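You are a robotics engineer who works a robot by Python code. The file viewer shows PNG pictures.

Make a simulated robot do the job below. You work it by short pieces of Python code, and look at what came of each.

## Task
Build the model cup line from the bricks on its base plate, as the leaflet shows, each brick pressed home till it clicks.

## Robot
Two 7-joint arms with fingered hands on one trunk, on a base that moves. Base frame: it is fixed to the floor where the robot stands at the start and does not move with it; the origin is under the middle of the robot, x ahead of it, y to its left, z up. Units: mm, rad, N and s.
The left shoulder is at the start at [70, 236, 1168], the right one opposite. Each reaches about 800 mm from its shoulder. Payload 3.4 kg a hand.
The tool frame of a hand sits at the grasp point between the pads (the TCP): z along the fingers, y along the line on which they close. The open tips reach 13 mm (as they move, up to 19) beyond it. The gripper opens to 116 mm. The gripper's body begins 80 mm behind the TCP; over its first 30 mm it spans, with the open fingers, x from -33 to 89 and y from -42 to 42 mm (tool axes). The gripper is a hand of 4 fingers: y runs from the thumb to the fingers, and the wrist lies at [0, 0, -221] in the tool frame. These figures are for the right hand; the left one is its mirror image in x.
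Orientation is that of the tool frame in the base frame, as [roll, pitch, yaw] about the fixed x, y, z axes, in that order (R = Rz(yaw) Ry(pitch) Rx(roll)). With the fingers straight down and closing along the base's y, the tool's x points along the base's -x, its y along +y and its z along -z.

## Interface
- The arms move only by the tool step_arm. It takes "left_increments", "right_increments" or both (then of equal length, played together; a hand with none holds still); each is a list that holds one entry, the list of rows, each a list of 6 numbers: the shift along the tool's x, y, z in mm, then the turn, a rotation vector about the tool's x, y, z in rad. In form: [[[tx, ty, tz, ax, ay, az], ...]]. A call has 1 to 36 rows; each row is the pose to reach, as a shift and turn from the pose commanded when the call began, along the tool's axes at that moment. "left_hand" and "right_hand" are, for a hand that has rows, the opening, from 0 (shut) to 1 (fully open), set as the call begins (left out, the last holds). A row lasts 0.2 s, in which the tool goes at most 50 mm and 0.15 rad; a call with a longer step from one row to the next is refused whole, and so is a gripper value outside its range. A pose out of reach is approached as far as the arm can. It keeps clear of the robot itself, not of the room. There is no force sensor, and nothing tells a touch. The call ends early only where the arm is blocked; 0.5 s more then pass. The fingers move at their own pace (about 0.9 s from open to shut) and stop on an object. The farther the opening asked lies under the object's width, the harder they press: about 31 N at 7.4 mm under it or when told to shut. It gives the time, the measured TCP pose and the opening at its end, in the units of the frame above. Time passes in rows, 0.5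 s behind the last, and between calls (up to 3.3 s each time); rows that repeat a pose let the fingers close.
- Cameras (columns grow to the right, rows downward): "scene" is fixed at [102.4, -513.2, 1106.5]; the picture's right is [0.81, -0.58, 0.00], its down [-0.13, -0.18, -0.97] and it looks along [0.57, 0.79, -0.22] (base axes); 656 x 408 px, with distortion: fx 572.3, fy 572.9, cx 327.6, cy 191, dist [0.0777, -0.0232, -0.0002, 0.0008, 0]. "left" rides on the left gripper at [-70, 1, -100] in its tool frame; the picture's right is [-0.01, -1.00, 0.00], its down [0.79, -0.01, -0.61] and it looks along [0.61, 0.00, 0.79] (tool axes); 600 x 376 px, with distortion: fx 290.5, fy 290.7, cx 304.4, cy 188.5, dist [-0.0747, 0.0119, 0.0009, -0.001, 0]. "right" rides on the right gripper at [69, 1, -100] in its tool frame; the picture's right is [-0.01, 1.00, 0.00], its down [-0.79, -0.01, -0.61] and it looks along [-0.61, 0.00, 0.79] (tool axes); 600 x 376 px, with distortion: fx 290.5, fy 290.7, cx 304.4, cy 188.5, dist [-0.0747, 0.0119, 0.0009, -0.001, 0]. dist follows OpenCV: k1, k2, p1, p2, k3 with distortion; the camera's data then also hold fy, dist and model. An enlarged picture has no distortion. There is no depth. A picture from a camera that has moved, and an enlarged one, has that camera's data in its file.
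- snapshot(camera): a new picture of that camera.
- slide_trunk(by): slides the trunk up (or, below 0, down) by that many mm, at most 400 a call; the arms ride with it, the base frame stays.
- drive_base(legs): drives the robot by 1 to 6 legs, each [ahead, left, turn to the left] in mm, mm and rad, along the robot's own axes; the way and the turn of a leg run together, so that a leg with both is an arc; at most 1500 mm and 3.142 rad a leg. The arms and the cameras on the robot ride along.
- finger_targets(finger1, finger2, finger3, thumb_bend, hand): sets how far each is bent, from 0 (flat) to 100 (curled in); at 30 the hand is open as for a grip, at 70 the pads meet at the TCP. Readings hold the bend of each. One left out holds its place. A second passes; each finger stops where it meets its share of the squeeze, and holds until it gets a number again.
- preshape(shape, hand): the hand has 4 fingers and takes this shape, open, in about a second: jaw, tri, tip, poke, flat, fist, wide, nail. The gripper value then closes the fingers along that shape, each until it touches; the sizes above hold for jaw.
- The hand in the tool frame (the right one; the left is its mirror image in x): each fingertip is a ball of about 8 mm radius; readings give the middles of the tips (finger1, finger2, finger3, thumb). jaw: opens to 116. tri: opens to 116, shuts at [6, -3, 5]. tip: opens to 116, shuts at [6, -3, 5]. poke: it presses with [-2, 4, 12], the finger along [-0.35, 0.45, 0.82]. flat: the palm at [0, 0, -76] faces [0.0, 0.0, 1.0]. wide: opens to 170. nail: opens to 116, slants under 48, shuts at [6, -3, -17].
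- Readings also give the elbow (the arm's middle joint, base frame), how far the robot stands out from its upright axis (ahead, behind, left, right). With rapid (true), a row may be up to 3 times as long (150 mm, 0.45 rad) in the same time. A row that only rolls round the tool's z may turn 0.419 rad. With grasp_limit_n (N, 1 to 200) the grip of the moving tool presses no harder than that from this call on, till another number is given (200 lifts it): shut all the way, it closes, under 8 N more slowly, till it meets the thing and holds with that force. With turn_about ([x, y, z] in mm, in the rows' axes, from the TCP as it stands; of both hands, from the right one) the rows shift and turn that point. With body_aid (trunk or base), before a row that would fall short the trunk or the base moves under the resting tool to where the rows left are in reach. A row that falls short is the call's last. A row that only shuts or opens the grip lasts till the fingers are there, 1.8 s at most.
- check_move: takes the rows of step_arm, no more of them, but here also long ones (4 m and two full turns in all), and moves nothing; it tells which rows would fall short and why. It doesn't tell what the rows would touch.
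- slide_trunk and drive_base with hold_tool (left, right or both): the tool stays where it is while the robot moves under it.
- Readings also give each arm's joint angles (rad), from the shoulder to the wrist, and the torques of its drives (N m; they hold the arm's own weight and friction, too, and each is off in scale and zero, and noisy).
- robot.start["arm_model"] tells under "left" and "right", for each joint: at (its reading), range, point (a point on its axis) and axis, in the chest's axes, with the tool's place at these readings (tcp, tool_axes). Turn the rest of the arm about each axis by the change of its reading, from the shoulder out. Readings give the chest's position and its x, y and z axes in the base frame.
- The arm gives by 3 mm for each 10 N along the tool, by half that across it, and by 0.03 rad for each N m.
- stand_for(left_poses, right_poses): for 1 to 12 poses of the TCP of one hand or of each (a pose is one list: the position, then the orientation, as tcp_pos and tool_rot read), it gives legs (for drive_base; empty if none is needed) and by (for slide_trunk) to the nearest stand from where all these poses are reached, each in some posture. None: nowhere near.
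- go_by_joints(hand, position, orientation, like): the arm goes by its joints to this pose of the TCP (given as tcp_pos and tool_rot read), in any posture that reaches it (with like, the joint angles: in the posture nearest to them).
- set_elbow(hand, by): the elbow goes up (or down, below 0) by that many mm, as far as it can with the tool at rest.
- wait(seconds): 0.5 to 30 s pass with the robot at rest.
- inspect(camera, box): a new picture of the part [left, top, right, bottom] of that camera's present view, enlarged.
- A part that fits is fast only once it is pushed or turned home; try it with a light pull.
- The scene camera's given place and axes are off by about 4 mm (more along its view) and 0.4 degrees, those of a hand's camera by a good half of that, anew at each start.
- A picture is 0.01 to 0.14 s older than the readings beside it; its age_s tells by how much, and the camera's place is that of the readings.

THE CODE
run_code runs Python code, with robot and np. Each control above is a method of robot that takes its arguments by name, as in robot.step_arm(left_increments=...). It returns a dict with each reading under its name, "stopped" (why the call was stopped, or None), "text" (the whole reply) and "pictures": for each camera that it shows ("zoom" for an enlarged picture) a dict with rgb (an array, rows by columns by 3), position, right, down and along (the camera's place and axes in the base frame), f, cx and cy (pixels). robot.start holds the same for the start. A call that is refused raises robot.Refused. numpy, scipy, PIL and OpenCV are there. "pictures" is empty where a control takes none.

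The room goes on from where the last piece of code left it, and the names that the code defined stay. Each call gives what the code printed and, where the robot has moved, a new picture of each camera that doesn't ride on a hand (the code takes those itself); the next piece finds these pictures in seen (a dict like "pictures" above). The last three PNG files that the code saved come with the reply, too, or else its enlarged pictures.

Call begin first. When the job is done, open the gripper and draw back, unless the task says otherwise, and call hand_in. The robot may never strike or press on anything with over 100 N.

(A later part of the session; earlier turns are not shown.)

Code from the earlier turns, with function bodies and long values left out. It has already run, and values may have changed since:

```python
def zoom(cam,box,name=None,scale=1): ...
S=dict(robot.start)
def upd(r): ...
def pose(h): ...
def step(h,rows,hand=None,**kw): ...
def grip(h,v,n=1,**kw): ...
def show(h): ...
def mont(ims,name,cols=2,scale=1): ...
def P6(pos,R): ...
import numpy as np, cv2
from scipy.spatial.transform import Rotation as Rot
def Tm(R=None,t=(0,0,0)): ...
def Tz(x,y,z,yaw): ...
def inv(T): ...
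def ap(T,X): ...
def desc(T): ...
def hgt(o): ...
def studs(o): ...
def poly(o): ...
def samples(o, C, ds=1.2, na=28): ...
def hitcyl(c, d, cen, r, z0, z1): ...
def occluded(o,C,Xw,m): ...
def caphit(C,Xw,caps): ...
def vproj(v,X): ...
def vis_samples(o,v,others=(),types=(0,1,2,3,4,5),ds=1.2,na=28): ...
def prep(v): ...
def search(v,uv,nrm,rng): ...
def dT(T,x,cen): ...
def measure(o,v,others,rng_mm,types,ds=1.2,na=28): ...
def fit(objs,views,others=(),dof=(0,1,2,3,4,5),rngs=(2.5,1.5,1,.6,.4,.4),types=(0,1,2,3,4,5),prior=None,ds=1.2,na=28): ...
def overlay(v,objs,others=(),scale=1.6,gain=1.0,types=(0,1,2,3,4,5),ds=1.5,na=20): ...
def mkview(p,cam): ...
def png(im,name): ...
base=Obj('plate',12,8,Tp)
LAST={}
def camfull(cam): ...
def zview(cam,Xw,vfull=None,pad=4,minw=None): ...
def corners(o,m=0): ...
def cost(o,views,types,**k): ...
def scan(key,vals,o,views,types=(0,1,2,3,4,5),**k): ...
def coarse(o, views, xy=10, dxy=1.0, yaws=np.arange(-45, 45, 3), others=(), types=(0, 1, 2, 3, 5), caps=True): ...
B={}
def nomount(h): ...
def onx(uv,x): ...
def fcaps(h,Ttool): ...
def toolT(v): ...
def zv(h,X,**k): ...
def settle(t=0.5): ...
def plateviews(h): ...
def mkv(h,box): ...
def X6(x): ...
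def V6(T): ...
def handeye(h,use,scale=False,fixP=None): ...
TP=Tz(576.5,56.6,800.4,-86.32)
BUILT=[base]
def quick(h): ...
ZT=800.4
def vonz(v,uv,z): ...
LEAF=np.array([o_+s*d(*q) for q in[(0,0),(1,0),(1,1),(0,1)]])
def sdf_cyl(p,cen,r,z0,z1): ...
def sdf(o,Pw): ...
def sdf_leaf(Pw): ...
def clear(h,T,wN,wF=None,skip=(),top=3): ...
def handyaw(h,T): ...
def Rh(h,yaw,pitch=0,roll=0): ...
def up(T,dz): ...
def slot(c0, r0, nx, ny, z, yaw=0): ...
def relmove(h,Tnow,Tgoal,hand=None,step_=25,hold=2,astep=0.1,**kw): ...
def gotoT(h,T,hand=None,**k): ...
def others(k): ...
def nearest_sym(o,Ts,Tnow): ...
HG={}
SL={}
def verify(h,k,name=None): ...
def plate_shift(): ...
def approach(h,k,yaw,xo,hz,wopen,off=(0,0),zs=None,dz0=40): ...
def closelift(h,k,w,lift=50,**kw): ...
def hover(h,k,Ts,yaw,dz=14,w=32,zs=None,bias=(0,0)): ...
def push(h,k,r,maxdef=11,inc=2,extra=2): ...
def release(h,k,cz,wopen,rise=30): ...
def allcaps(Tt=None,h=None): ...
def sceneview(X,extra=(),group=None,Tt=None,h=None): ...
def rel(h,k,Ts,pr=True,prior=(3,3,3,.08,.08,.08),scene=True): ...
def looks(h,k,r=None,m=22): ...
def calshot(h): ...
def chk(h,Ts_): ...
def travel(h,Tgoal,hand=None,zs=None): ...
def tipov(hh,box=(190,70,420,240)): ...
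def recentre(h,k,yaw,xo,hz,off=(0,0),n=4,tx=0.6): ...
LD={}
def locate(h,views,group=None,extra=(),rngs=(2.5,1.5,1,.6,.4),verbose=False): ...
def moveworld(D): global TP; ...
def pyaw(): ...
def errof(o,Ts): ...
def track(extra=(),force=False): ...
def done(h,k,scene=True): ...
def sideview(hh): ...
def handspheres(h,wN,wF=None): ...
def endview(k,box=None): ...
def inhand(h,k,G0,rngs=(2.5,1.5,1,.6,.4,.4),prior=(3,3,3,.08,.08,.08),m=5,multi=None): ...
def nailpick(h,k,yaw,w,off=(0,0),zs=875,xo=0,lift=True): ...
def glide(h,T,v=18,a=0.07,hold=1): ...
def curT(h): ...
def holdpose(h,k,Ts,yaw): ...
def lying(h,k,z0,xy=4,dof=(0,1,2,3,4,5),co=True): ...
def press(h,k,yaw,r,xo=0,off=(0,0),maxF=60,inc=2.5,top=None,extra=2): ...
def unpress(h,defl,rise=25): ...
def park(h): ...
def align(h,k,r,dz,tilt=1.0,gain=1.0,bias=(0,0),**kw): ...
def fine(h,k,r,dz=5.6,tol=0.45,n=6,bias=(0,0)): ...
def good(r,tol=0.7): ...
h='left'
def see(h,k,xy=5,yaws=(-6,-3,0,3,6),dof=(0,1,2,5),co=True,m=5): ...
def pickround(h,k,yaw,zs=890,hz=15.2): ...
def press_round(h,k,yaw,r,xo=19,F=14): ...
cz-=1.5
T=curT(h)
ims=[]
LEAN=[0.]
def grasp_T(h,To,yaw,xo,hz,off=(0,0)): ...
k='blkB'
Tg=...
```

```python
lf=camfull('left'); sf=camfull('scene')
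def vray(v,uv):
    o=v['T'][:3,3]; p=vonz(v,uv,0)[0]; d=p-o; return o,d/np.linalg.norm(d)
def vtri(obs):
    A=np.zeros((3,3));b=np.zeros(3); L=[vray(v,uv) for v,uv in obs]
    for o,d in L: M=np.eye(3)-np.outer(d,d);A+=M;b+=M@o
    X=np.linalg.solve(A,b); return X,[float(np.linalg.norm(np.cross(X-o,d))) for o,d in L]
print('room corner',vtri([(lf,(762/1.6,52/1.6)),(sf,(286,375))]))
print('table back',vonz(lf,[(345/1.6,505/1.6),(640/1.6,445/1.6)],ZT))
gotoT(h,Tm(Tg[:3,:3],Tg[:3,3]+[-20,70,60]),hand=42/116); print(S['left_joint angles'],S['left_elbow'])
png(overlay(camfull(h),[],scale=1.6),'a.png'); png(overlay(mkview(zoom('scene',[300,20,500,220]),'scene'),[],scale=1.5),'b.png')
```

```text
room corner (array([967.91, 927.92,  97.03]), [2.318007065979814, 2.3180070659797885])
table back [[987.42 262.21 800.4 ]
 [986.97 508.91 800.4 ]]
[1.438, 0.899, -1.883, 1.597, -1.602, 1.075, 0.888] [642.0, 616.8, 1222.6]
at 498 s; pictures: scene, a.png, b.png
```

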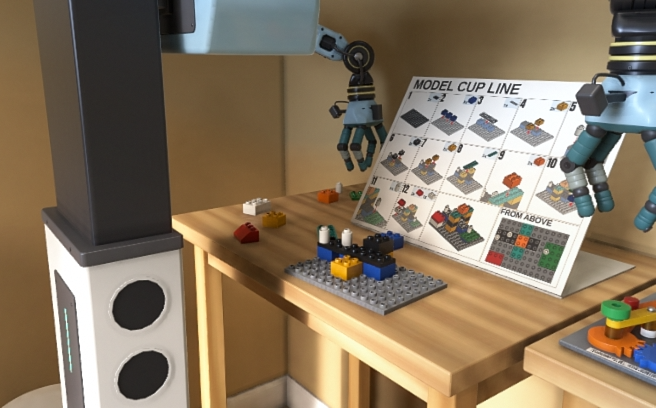

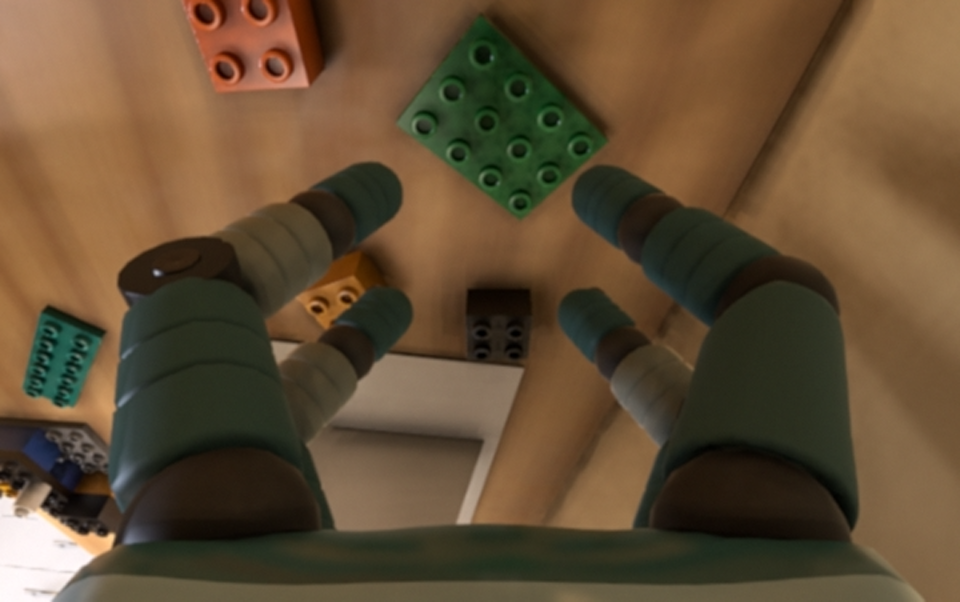

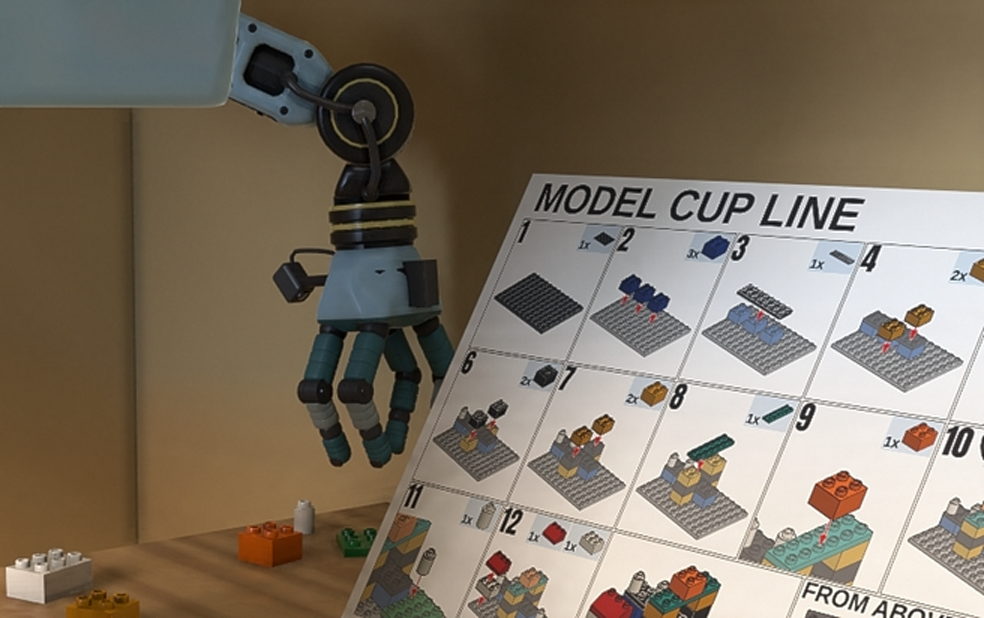

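```python
v=approach(h,k,-79,-19,15.8,42,zs=865,dz0=35)
v=closelift(h,k,31.5,lift=40); png(overlay(v,B[k],gain=1.6),'c.png')
T=curT(h); gotoT(h,Tm(T[:3,:3],T[:3,3]+[-15,70,8]),hold=0)
def setdown(h,k,xy,yaw,wopen=44,zs=870):
    Tn=holdpose(h,k,Tz(xy[0],xy[1],ZT,yaw),yaw); print(clear(h,Tn,wopen,skip=[k]))
    travel(h,up(Tn,12),zs=zs); G,v,f=inhand(h,k,HG[k]); HG[k]=G; print(desc(B[k]['T']))
    dz=B[k]['T'][2,3]-ZT; relmove(h,toolT(v),up(toolT(v),-dz-0.8),step_=5); grip(h,wopen/116,n=2)
    T=curT(h); gotoT(h,up(T,35),step_=10)
    B[k]['T']=Tz(xy[0],xy[1],ZT,desc(B[k]['T'])[5]); v,f=see(h,k,xy=6); print('put',desc(B[k]['T']),f['inl']); return v
v=setdown(h,k,(715,420),-70); png(overlay(v,B[k],gain=1.6),'b.png'); LEAN[0]=0
```

```text
yaw -79 clear [('table', 3.6), ('yelD', 10.6), ('green', 22.3)]
seen [896.23 337.92 798.76   0.     0.    10.65] 0.88 233
 grasp err [-1.73 -0.15 -0.77  0.08  0.06 -0.4 ] 0.88
 grasp err [ 1.01 -0.02  0.78  0.09  0.2   0.3 ] 0.9
 grasp err [-0.27 -0.88 -0.36  0.08 -0.37  0.71] 0.88
 grasp err [ 0.17  0.88  0.76  0.03  0.03 -0.72] 0.91
closed [  16.21    0.27   19.15 -173.89   -0.45  -90.05] 0.89 [73.0, 61.0, 61.0, 65.0]
lifted [  17.21   -0.25   22.68 -174.05    0.37  -90.18] 0.9
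[('table', 5.8), ('white', 12.8), ('orange', 25.8)]
[713.67 421.48 813.21  -0.1    0.43  19.64]
put [716.19 413.81 800.33   0.     0.    20.93] 0.65
at 517 s; pictures: scene, c.png, b.png
```

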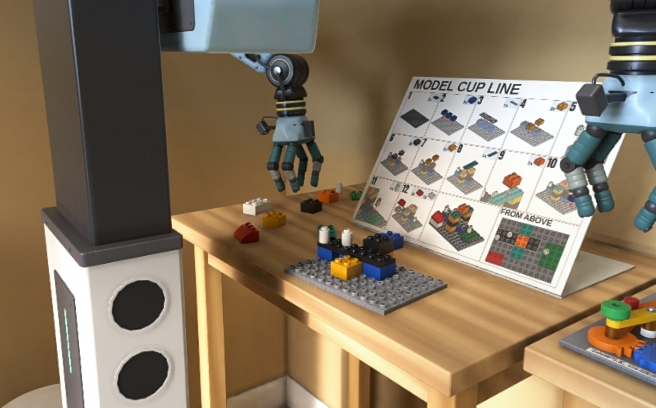

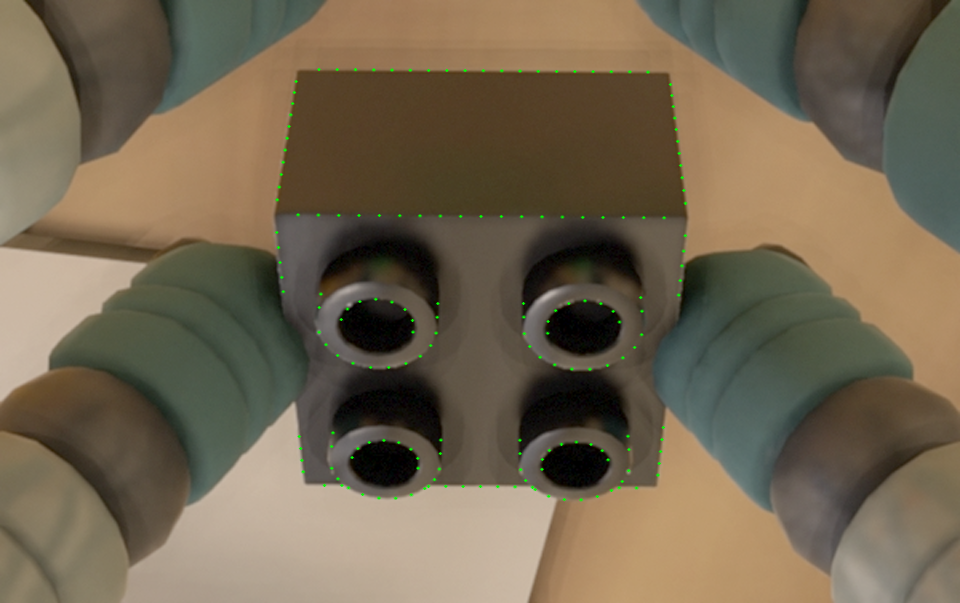

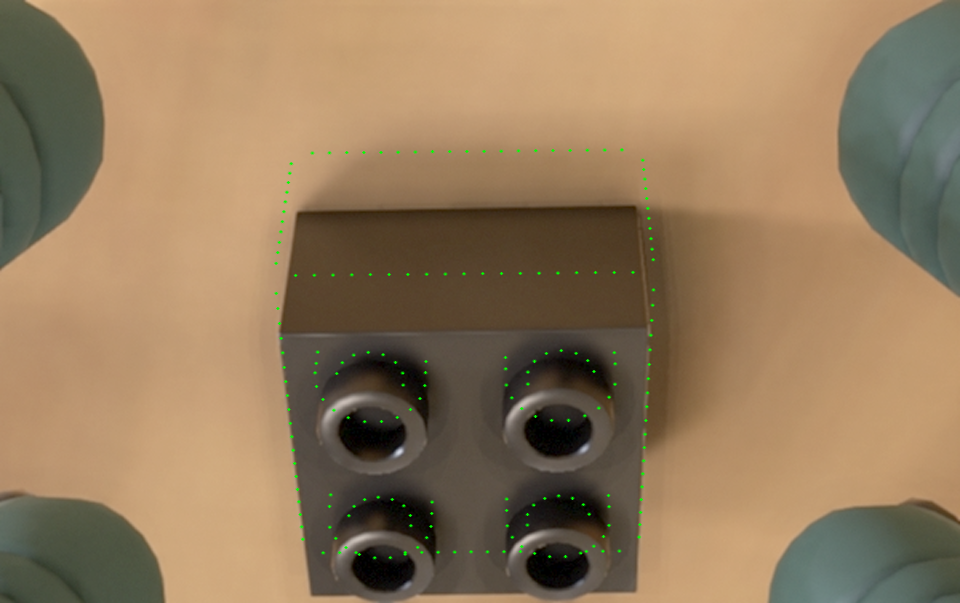

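```python
v,f=see(h,k,xy=10,m=12); print(desc(B[k]['T']),f['inl']); show(h); print(desc(inv(toolT(v))@B[k]['T']))
png(overlay(v,B[k],gain=1.6),'b.png')
```

```text
[718.43 407.69 799.43   0.     0.    21.61] 0.91
left [706.1, 439.5, 854.5] [3.132, -0.104, -1.229] w 44.3 bend [55.0, 55.0, 55.0, 55.0] tips [[-18.9, 29.1, 5.0], [18.6, 29.8, 4.0], [18.8, -29.8, 3.8], [-18.1, -29.7, 4.9]]
[  28.84   -0.23   58.38 -174.01    0.62  -92.04]
at 517 s; pictures: b.png
```

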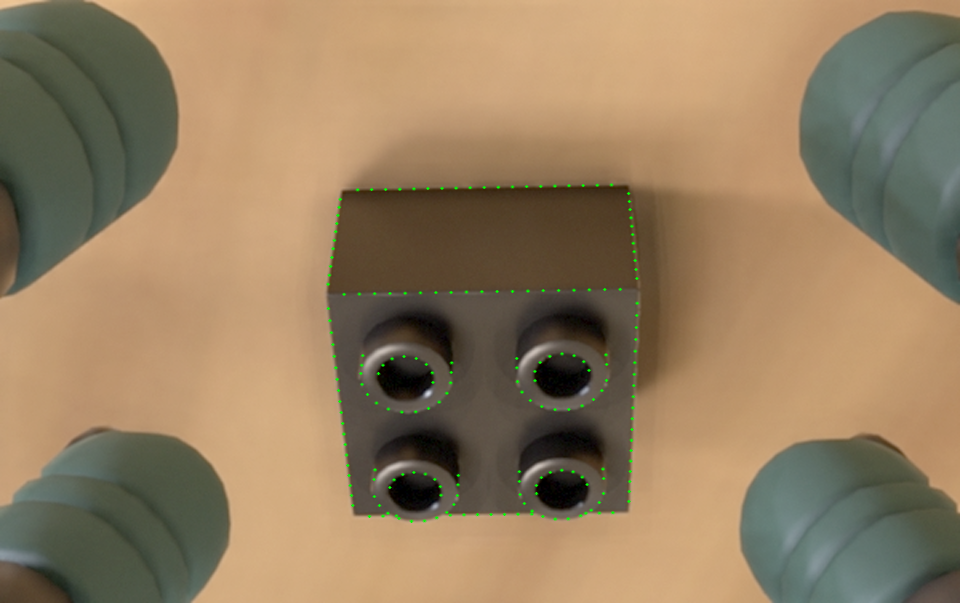

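```python
for yw in(-158,-68): print(clear(h,grasp_T(h,B[k]['T'],yw,19,14.8),44,skip=[k]))
v=approach(h,k,-68,19,14.8,44,zs=865)
v=closelift(h,k,31.5); png(overlay(v,B[k],gain=1.6),'c.png')
track()
Tt=holdpose(h,k,slot(4,4,2,2,19.2),-173); print(handyaw(h,Tt),clear(h,Tt,30,0,skip=[k]),clear(h,Tt,42,skip=[k]))
print(chk(h,[Tm(Rh(h,-110),[660,250,905]),up(Tt,60),Tt]))
```

```text
[('table', 5.6), ('white', 25.8), ('leaf', 51.7)]
[('table', 5.6), ('orange', 23.8), ('yelD', 41.8)]
yaw -68 clear [('table', 5.6), ('orange', 23.8), ('yelD', 41.8)]
seen [717.96 408.27 800.76   0.     0.    21.53] 0.85 223
 grasp err [ 1.18 -0.63 -0.22  0.16 -0.36  0.24] 0.9
 grasp err [-0.98 -0.48  0.29 -0.01  0.29 -0.37] 0.87
 grasp err [-0.01  0.43 -0.26 -0.34 -0.24  0.28] 0.89
closed [-18.89   1.06  18.18 179.77   2.11 -89.49] 0.93 [60.0, 73.0, 73.0, 61.0]
lifted [-18.67   1.14  18.7  179.57   1.68 -89.41] 0.9
plate moved [ 0.31 -0.69  0.01] 0.88 now [574.57  66.63 -82.67]
-172.07433069766657 [('yelC', 7.1), ('blkpl', 9.1), ('blueD', 12.5)] [('blkpl', 9.0), ('yelC', 10.8), ('blueD', 12.4)]
left hand would fall short: row 2, 3 (row 2: the arm would meet the robot's body; short by 19.0 mm and 0.087 rad; another posture of the arm reaches the last pose; with body_aid the robot looks for a place from which the rows are in reach)
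at 527 s; pictures: scene, c.png
```

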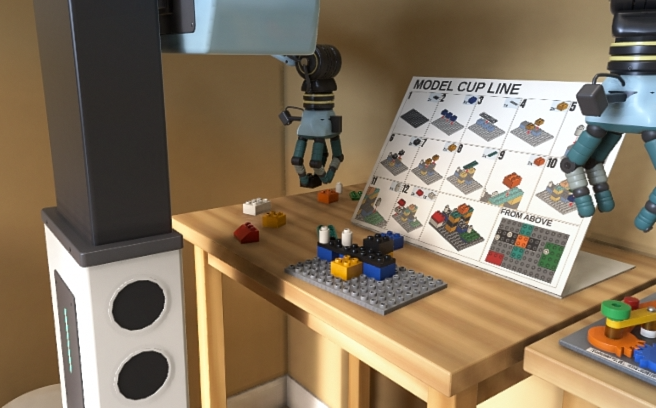

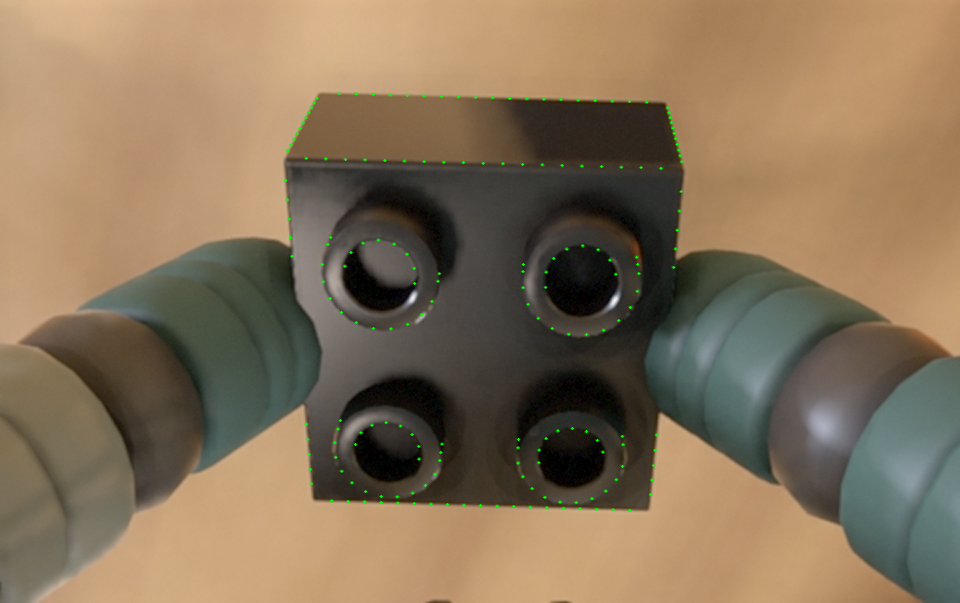

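```python
r=upd(robot.drive_base(legs=[[-120,-40,0]])); print(S['robot x, y, heading'],S['left_tcp_pos']); settle(1); LD.clear()
t=chk(h,[Tm(Rh(h,-110),[600,220,905]),up(Tt,60),Tt]); print(t); assert 'every' in t
T=curT(h); gotoT(h,Tm(T[:3,:3],[T[0,3],T[1,3],905]),hold=0); gotoT(h,Tm(Rh(h,-110),[600,220,905]),hold=0); gotoT(h,Tm(Tt[:3,:3],[Tt[0,3]-3,Tt[1,3],905]),hold=0)
gotoT(h,Tm(None,TP[:3,:3]@[0,-3,22])@Tt); r=rel(h,k,SL[k]); print(S['left_joint angles'])
align(h,k,r,9,bias=(0,-1.2),step_=8); r=rel(h,k,SL[k])
r=fine(h,k,r,dz=5.4,bias=(0,-0.4)); home=False
if good(r,0.9):
    r,cz,home=push(h,k,r,maxdef=10,extra=2); print(home,cz)
looks(h,k,r)
```

```text
[260.2, 146.0, -0.001] [603.5, 352.4, 871.3]
every row is in reach
err [-0.41 -2.44 22.78  0.32  0.91 -0.07] inhand [-18.82   0.96  18.89 179.91   0.44] mono dz -0.04 q 0.89 356 0.87 1260
[1.381, -0.012, -1.963, 1.798, -1.855, 1.267, 0.464]
err [ 0.24 -0.77  9.43 -0.07 -0.39  0.08] inhand [-18.92   0.77  18.58 179.89   0.85] mono dz 0.33 q 0.89 358 0.85 1238
err [ 0.54 -0.3   5.13 -0.14 -0.33  0.13] inhand [-18.88   0.74  18.58 179.8    0.8 ] mono dz 0.50 q 0.88 356 0.83 1299
err [-0.97  0.45  5.73  0.85  1.77  1.36] inhand [ -19.6     0.91   18.72 -179.51   -0.88] mono dz 0.53 q 0.81 343 0.84 1303
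err [ 0.06 -0.5   5.38  0.21  0.44 -0.12] inhand [ -19.59    0.94   18.76 -179.3    -0.88] mono dz 0.52 q 0.87 368 0.82 1267
cmd 3.4 err [-0.19  0.37  3.99  0.72  0.63  0.12] inhand [ -19.81    0.96   18.72 -178.77   -0.92] mono dz 0.63 q 0.82 337 0.82 1288
cmd 1.4 err [-0.12  0.33  3.5   0.38  0.83  0.19] inhand [ -19.67    1.02   18.46 -179.18   -1.09] mono dz 0.56 q 0.87 333 0.83 1297
cmd -0.6 err [-0.19  0.49  3.08  2.69  1.27  0.16] inhand [ -20.44    1.18   17.77 -177.04   -1.54] mono dz 0.79 q 0.81 330 0.84 1302
cmd -2.6 err [0.15 0.11 1.08 3.51 0.04 0.09] inhand [ -19.84    1.08   18.1  -176.34   -0.3 ] mono dz 0.12 q 0.86 332 0.83 1297
cmd -4.6 err [0.02 0.29 0.42 1.16 0.32 0.05] inhand [ -19.54    1.24   17.7  -178.71   -0.58] mono dz 0.43 q 0.89 321 0.84 1320
cmd -6.6 err [-0.05  0.31  0.13  0.26 -0.02 -0.02] inhand [ -19.42    1.27   17.29 -179.77   -0.37] mono dz 0.55 q 0.87 318 0.84 1324
True -8.619064840956753
at 547 s; pictures: scene, a.png
```

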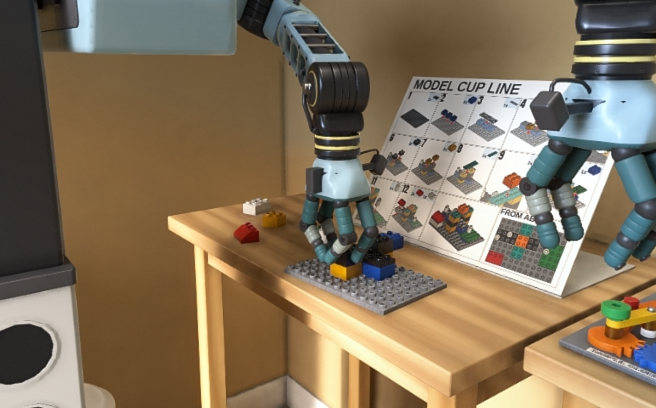

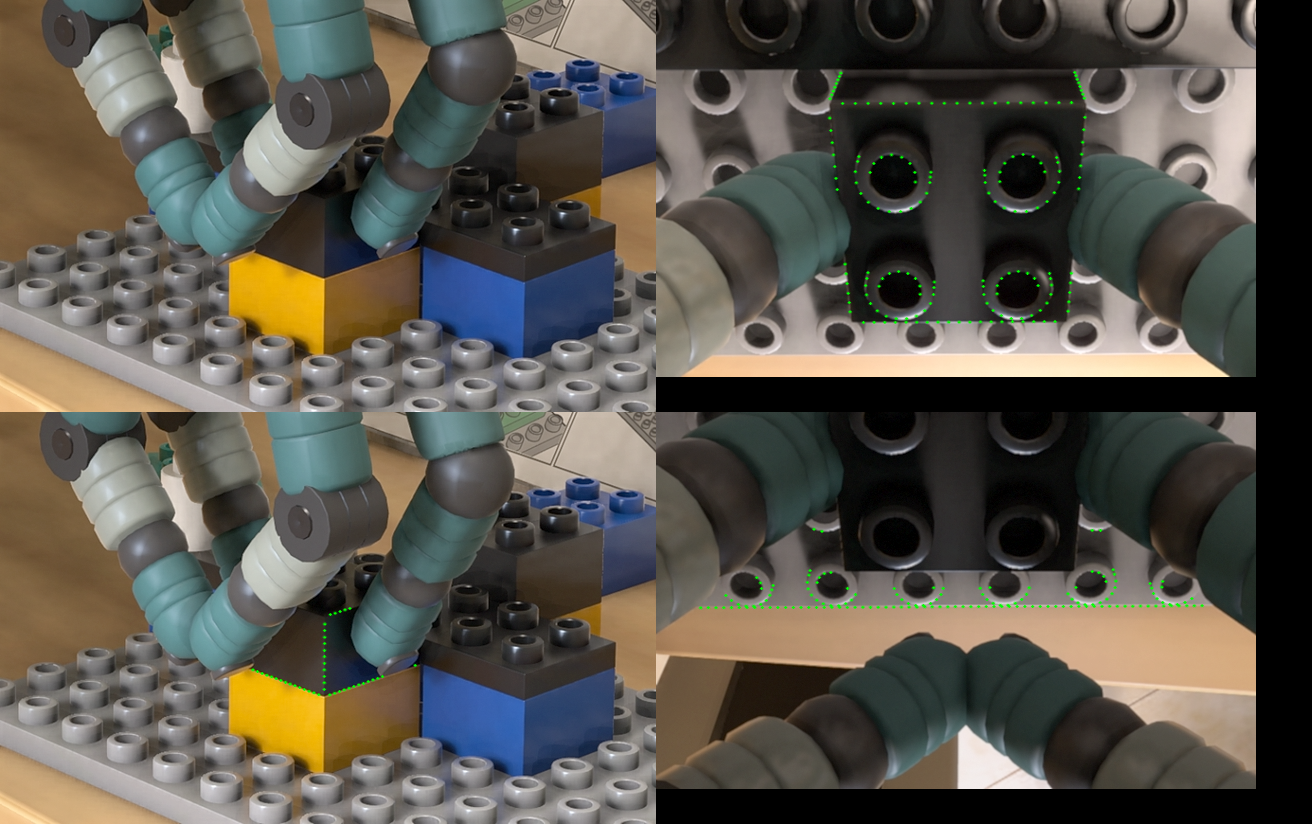

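```python
def track(extra=(),force=False,upd_=True):
    camfull('scene'); v=zv('scene',corners(base,8)); v['caps']=allcaps(); best=None
    for mode in (0,1,2):
        cp=[dict(o,T=o['T'].copy()) for o in BUILT]
        if mode:
            T0=cp[0]['T'].copy(); i=0 if mode==1 else [j for j,o in enumerate(BUILT) if o is B['blueD']][0]; T0=cp[i]['T'].copy()
            coarse(cp[i],[v],xy=8 if mode==1 else 22,dxy=.7 if mode==1 else 1,yaws=np.arange(-3,3.1,.75),others=[c for c in cp if c is not cp[i]]+list(extra),types=(0,1,2,3,5)); D=cp[i]['T']@inv(T0)
            for b in cp:
                if b is not cp[i]: b['T']=D@b['T']
        f=fit(cp,[v],others=extra,dof=(0,1,5),rngs=(1.5,1,.6,.5),na=16)
        if best is None or f['inl']>best[0]: best=(f['inl'],cp[0]['T']@inv(base['T']))
        if best[0]>0.84 and not force: break
    print('plate moved',desc(inv(TP)@best[1]@TP)[[0,1,5]],best[0],end=' '); moveworld(best[1]); print('now',desc(TP)[[0,1,5]])
def log(t): print(t,S[h+'_tcp_pos'],S[h+'_gripper_width'],end=' '); track([B[k]])
log('pressed')
step(h,[[0,0,-3,0,0,0]]*2); log('back 3')
step(h,[[0,0,-3,0,0,0]]*2); log('back 6')
grip(h,30/116,n=2); log('open 30')
grip(h,40/116,n=2); log('open 40')
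step(h,[[0,0,-z,0,0,0] for z in(6,14,25,37,37)]); log('risen'); done(h,k)
```

```text
pressed [536.7, 76.1, 841.8] 23.1 plate moved [-0.25 -0.56 -0.01] 0.88 now [573.98  66.81 -82.68]
back 3 [536.7, 76.1, 842.3] 23.1 plate moved [ 0.01 -0.02 -0.01] 0.89 now [573.96  66.8  -82.69]
back 6 [538.6, 75.6, 843.5] 22.8 plate moved [ 0.   -0.02  0.01] 0.89 now [573.95  66.8  -82.68]
open 30 [537.5, 75.9, 841.8] 30.9 plate moved [1.33 0.02 0.16] 0.87 now [574.13  65.48 -82.52]
open 40 [537.6, 75.8, 841.7] 39.7 plate moved [0.42 0.11 0.05] 0.88 now [574.3   65.07 -82.47]
risen [537.2, 75.9, 879.0] 39.7 plate moved [-0.02  0.03 -0.02] 0.86 now [574.32  65.1  -82.49]
plate moved [-0.  0. -0.] 0.86 now [574.33  65.1  -82.49]
verify left blkB [-0.03  0.67  0.13  1.26 -0.01 -0.16] 0.88 251
verify scene blkB [ 0.08 -0.06  0.12 -0.19 -0.23  0.  ] 0.9 250
at 551 s; pictures: scene, b.png
```

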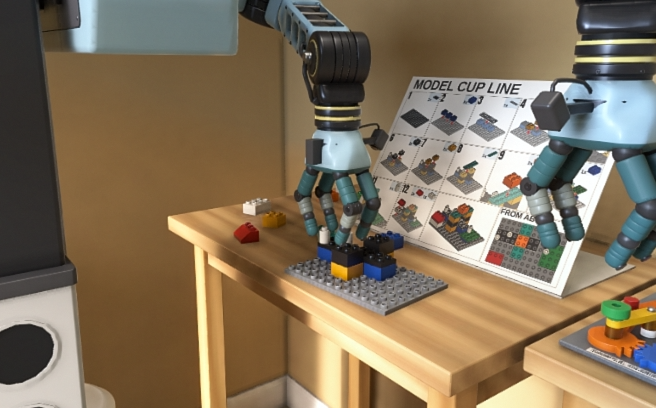

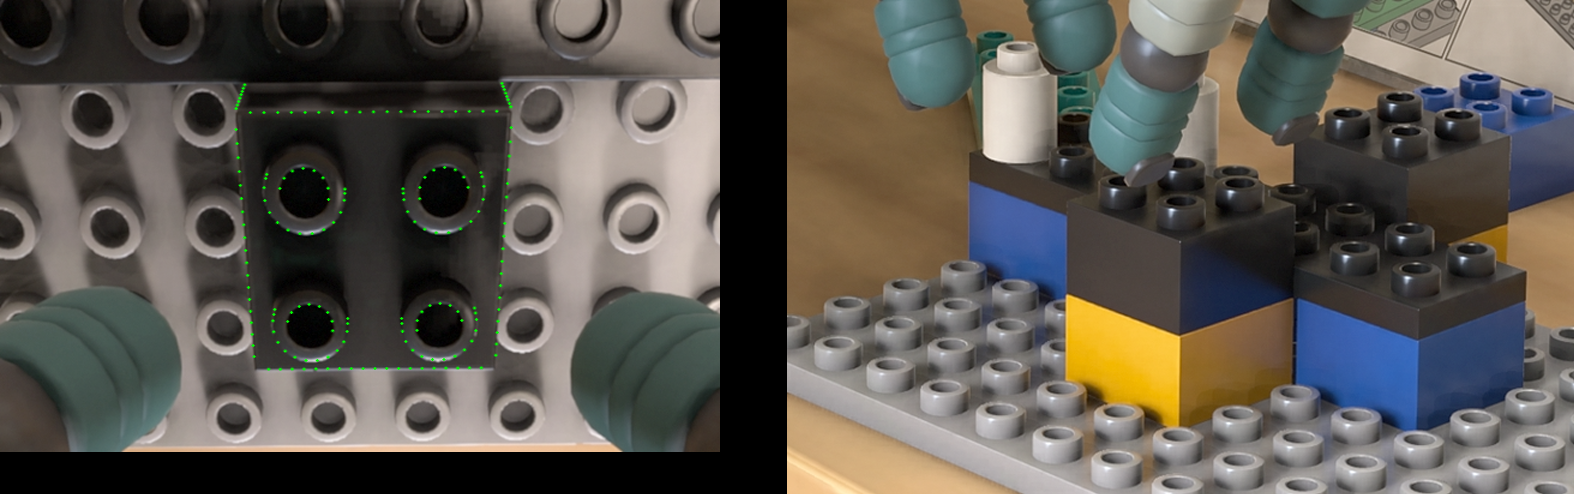

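```python
def release(h,k,cz,wopen,rise=35,keep=2.5,w0=30):
    b=max(0,-cz-keep); step(h,[[0,0,-b/2,0,0,0],[0,0,-b,0,0,0],[0,0,-b,0,0,0]])
    grip(h,w0/116,n=1); grip(h,wopen/116,n=2); step(h,[[0,0,-z,0,0,0] for z in(6,14,(14+rise)/2,rise+2,rise+2)])
def via(h,pts,z):
    T=curT(h); way=[Tm(T[:3,:3],[T[0,3],T[1,3],z])]+[Tm(Rh(h,y) if np.isscalar(y) else y,[p[0],p[1],z]) for p,y in pts]
    t=chk(h,way)
    if 'every' not in t: raise RuntimeError(t)
    for T in way:
        r=gotoT(h,T,hold=0)
        if 'out of reach' in r['text'] or r.get('stopped'): raise RuntimeError(r['text'])
k='yelA'
via(h,[((610,220),-115)],915)
v=approach(h,k,-63,19,14.8,44,zs=890)
v=closelift(h,k,31.5); png(overlay(v,B[k],gain=1.2),'c.png')
Tt=holdpose(h,k,slot(4,4,2,2,38.4),-173); print(handyaw(h,Tt),clear(h,Tt,30,0,skip=[k]),clear(h,Tt,42,skip=[k]))
via(h,[((610,260),-100)],900); via(h,[(Tt[:2,3],Tt[:3,:3])],905)
gotoT(h,up(Tt,15)); r=rel(h,k,SL[k]); align(h,k,r,8,step_=8); r=rel(h,k,SL[k])
r=fine(h,k,r); home=False
if good(r):
    r,cz,home=push(h,k,r,maxdef=10,extra=2); print(home,cz)
looks(h,k,r)
if home: release(h,k,cz,41); done(h,k)
```

```text
yaw -63 clear [('table', 6.6), ('red', 15.2), ('teal', 43.2)]
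seen [608.47 365.5  800.96   0.     0.    26.77] 0.91 224
 grasp err [ 1.64 -0.66  0.57  0.22 -0.24  0.07] 0.91
 grasp err [-0.11  0.26 -0.05  0.14 -0.15  0.11] 0.93
closed [-18.81   0.69  18.58 179.91   1.92 -89.63] 0.89 [61.0, 73.0, 73.0, 60.0]
lifted [-18.74   0.51  18.97 179.89   1.61 -89.73] 0.91
-172.218301448875 [('blkB', 7.6), ('blkpl', 21.1), ('yelC', 23.3)] [('blkB', 11.4), ('blkpl', 21.4), ('yelC', 25.8)]
err [-1.05 -1.62 14.99  0.53  1.72  0.08] inhand [ -19.08    0.36   19.02 -179.43   -0.21] mono dz 0.04 q 0.97 363 0.83 1268
err [-0.15 -0.44  8.3   0.21  0.14  0.06] inhand [ -19.06    0.4    19.06 -179.41   -0.35] mono dz -0.01 q 0.96 372 0.85 1334
err [-0.05  0.31  5.23 -0.2   0.01  0.03] inhand [ -19.05    0.42   19.06 -179.42   -0.5 ] mono dz -0.00 q 0.92 371 0.84 1321
cmd 3.2 err [-0.06  0.25  3.48 -0.01 -0.14  0.21] inhand [ -19.5     0.37   18.93 -179.28   -0.35] mono dz 0.04 q 0.97 369 0.85 1289
cmd 1.2 err [-0.05  0.29  3.25 -0.43 -0.18  0.28] inhand [ -19.27    0.35   18.54 -179.8    -0.29] mono dz 0.08 q 0.97 367 0.85 1295
cmd -0.8 err [-0.01  0.29  2.88 -1.28 -0.2   0.31] inhand [-18.98   0.34  18.26 179.21  -0.29] mono dz 0.04 q 0.97 364 0.84 1288
cmd -2.8 err [-0.04  0.16  0.73 -2.1  -0.42  0.28] inhand [-18.82   0.26  18.21 178.32  -0.17] mono dz 0.09 q 0.96 365 0.84 1271
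cmd -4.8 err [-0.04  0.22  0.22 -0.63 -0.05  0.03] inhand [-18.69   0.4   17.99 179.75  -0.48] mono dz 0.10 q 0.96 362 0.85 1287
True -6.765488176001554
plate moved [0.11 0.13 0.18] 0.87 now [574.46  65.   -82.31]
verify left yelA [-0.04  0.39  0.7  -0.01 -0.08 -0.14] 0.87 284
verify scene yelA [ 0.12 -0.07  0.12 -0.21 -0.35 -0.  ] 0.9 246
at 586 s; pictures: scene, c.png, a.png, b.png
```

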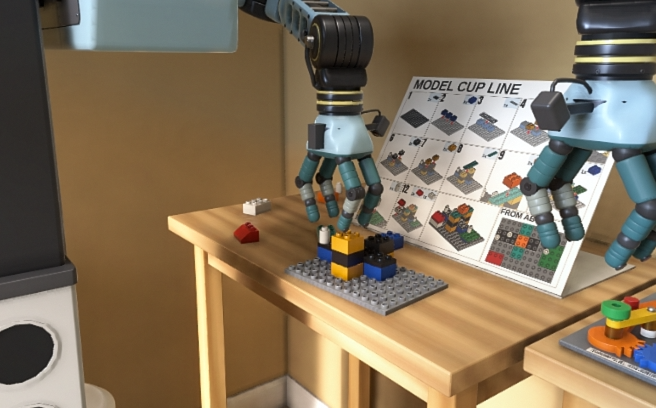

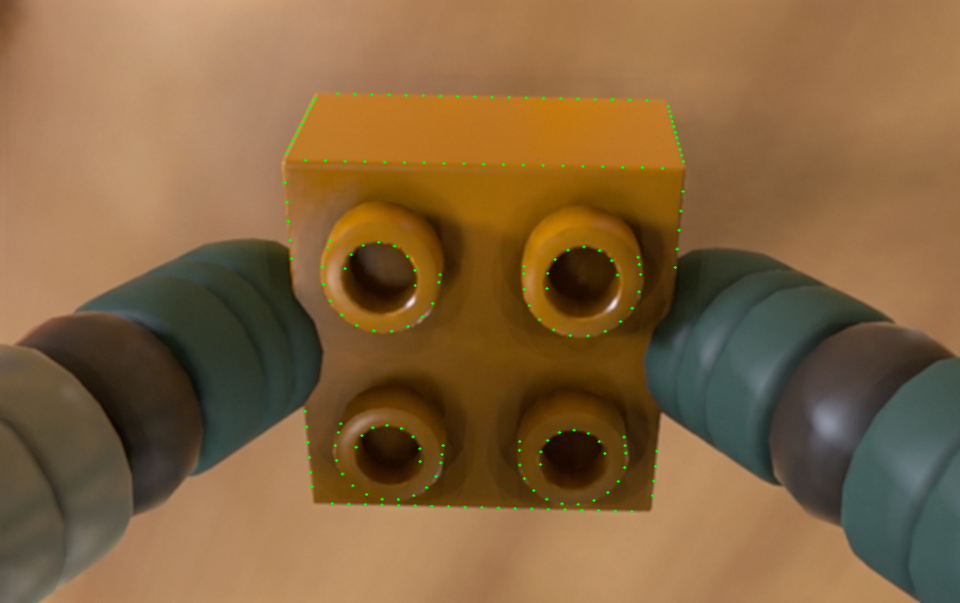

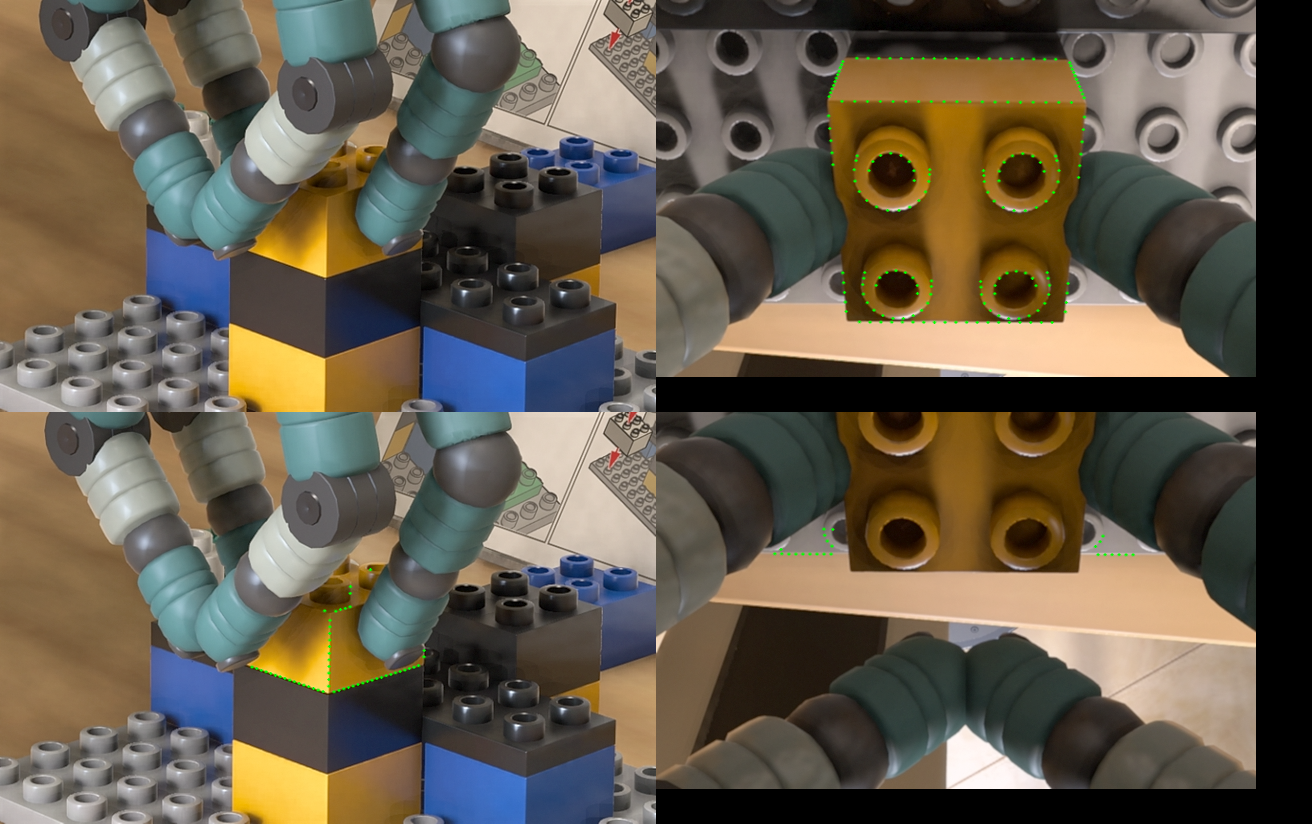

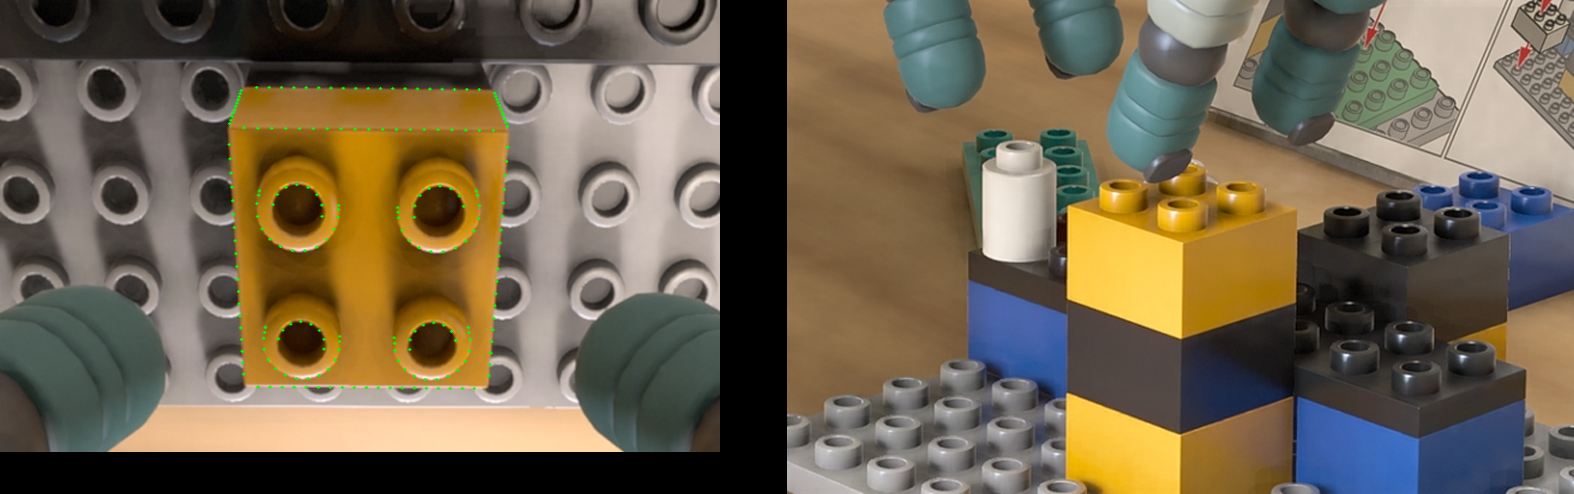

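```python
k='yelD'
via(h,[((620,230),-115)],935); via(h,[((740,420),-56)],900)
v,f=see(h,k,xy=6); print(desc(B[k]['T']),f['inl'],f['n'])
for L in(0,3,6):
    LEAN[0]=L; Tg=grasp_T(h,B[k]['T'],-56,-19,15.5); print(L,[clear(h,up(Tg,d),42,skip=[k]) for d in(0,40)],chk(h,[up(Tg,40),Tg]))
png(overlay(LAST[h],[],scale=1.6),'a.png')
```

```text
[820.64 344.11 800.34   0.     0.    32.75] 0.86 240
0 [[('table', 7.2), ('leaf', 7.7), ('green', 31.9)], [('leaf', 4.9), ('table', 47.2), ('green', 54.6)]] every row is in reach
3 [[('table', 5.3), ('leaf', 11.9), ('green', 30.6)], [('leaf', 6.9), ('table', 45.3), ('green', 53.2)]] every row is in reach
6 [[('table', 3.3), ('leaf', 13.0), ('green', 29.3)], [('leaf', 8.8), ('table', 43.3), ('green', 51.9)]] every row is in reach
at 593 s; pictures: scene, a.png
```

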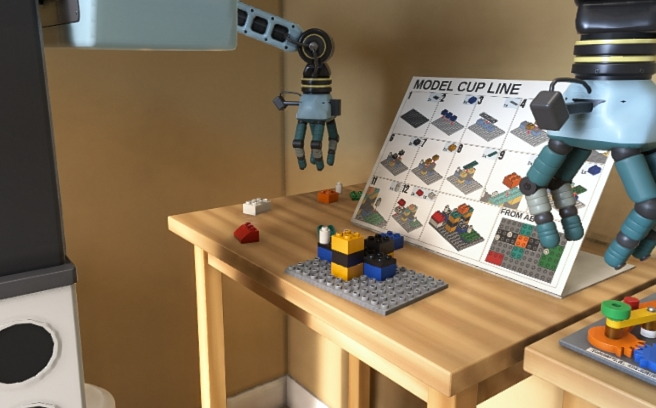

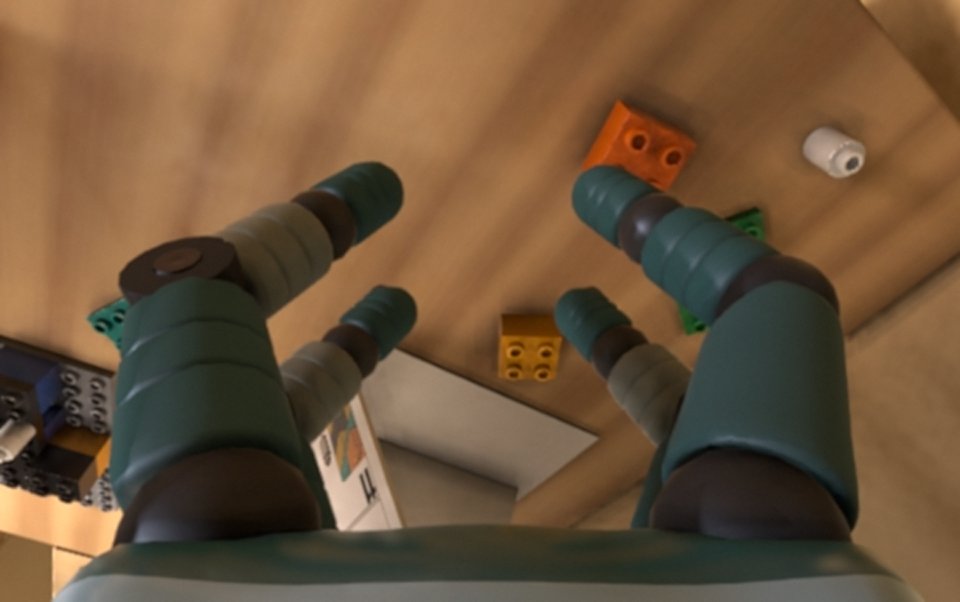

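```python
lf=camfull(h); sf=camfull('scene')
print('sheet edge',vonz(lf,np.array([(397,349),(598,437),(517,497)])/1.6,ZT+3))
z=mkv(h,[190,200,330,335]); im=overlay(z,[],scale=1.6)
pts=LEAF[3]+np.linspace(0,1,60)[:,None]*(LEAF[0]-LEAF[3])
for p in (vproj(z,pts)+.5)*1.6-.5:
    if abs(p).max()<3000: cv2.circle(im,(int(p[0]),int(p[1])),2,(0,255,0),-1)
png(im,'a.png')
# plane through the scene camera and the edge, cut by rays of the left camera
o=sf['T'][:3,3]; n=np.cross(LEAF[0]-o,LEAF[3]-o)
for uv in [(358,392),(402,527)]:
    c,d=vray(lf,np.array(uv)/1.6); t=((o-c)@n)/(d@n); X=c+t*d; print(X, sdf_leaf(X[None])+2)
```

```text
sheet edge [[763.6  295.   803.4 ]
 [917.04 299.18 803.4 ]
 [917.53 204.72 803.4 ]]
[749.07 293.06 842.19] [1.35]
[783.28 294.12 902.57] [1.41]
at 593 s; pictures: a.png
```

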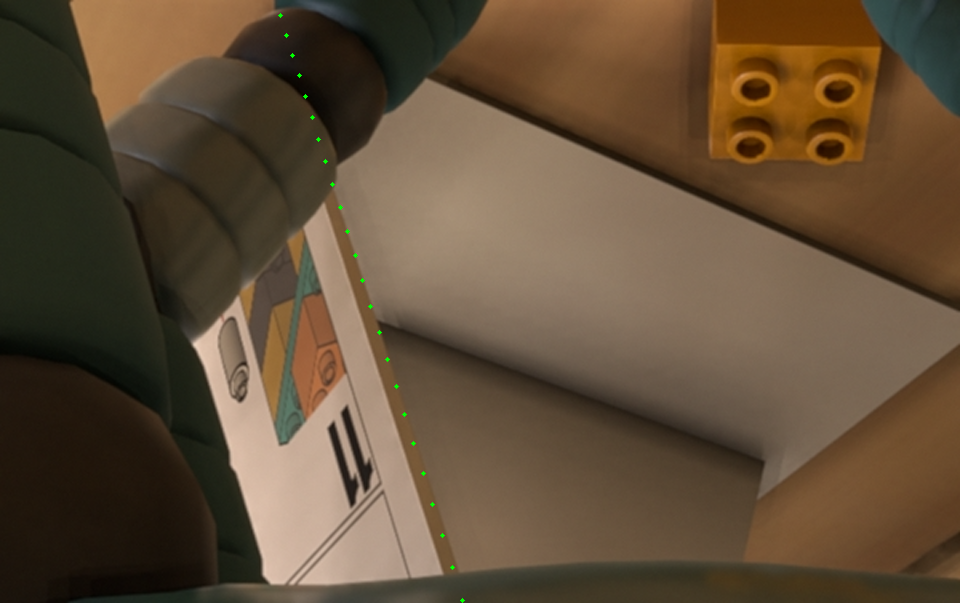

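```python
def vstep(h,zs,**kw):
    R=pose(h)[1]; return step(h,[list(map(float,R.T@np.array([0,0,z])))+[0,0,0] for z in zs],**kw)
def push(h,k,r,maxdef=11,inc=2,extra=2):
    cz=r['E'][2]; home=False
    while cz>-maxdef:
        vstep(h,[-inc]*2); cz-=inc; print('cmd %.1f'%cz,end=' '); r=rel(h,k,SL[k]); E=r['E']
        if E[2]<0.25 and max(abs(E[3:5]))<1.3: home=True; break
        if max(abs(E[3:5]))>7 or np.hypot(*E[:2])>1.8: print('ABORT'); break
    if home and extra: vstep(h,[-extra]*3); cz-=extra
    return r,cz,home
def release(h,k,cz,wopen,rise=35,keep=2.5,w0=30):
    b=max(0,-cz-keep); vstep(h,[b/2,b,b])
    grip(h,w0/116,n=1); grip(h,wopen/116,n=2); vstep(h,[6,14,(14+rise)/2,rise+2,rise+2])
LEAN[0]=4; Tg=grasp_T(h,B[k]['T'],-56,-19,15.5)
gotoT(h,Tm(Tg[:3,:3],Tg[:3,3]+[-5,35,40]),hand=41/116)
v=approach(h,k,-56,-19,15.5,41,zs=850,dz0=30)
grip(h,34.5/116); grip(h,18.5/116,n=2); G,v,f=inhand(h,k,HG[k]); print('closed',desc(G))
vstep(h,[4,10,18,18]); T=curT(h); gotoT(h,Tm(T[:3,:3],T[:3,3]+[-10,35,25]))
G,v,f=inhand(h,k,G); HG[k]=G; print('lifted',desc(G),f['inl']); png(overlay(v,B[k],gain=1.2),'c.png'); LEAN[0]=0
Tt=holdpose(h,k,slot(4,0,2,2,38.4),-173); print(handyaw(h,Tt),clear(h,Tt,30,0,skip=[k]),clear(h,Tt,42,skip=[k]))
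```

```text
yaw -57 clear [('table', 4.6), ('leaf', 12.4), ('green', 30.4)]
seen [821.77 342.93 800.55   0.     0.    32.75] 0.88 238
 grasp err [-1.14 -0.37  0.55 -0.35  0.01 -0.01] 0.87
 grasp err [ 0.6   0.07 -0.2   0.28 -0.06 -0.06] 0.92
 grasp err [-0.39  0.39 -0.06 -0.15  0.19 -0.07] 0.88
closed [  17.68    0.65   18.59 -175.99   -0.34  -89.85]
lifted [  17.98    0.64   18.98 -176.18   -0.15  -89.91] 0.87
-172.2184582621719 [('blkA', 2.5), ('yelB', 21.4), ('blkpl', 21.8)] [('blkA', 10.9), ('r1', 12.3), ('blkpl', 22.0)]
at 603 s; pictures: scene, c.png
```

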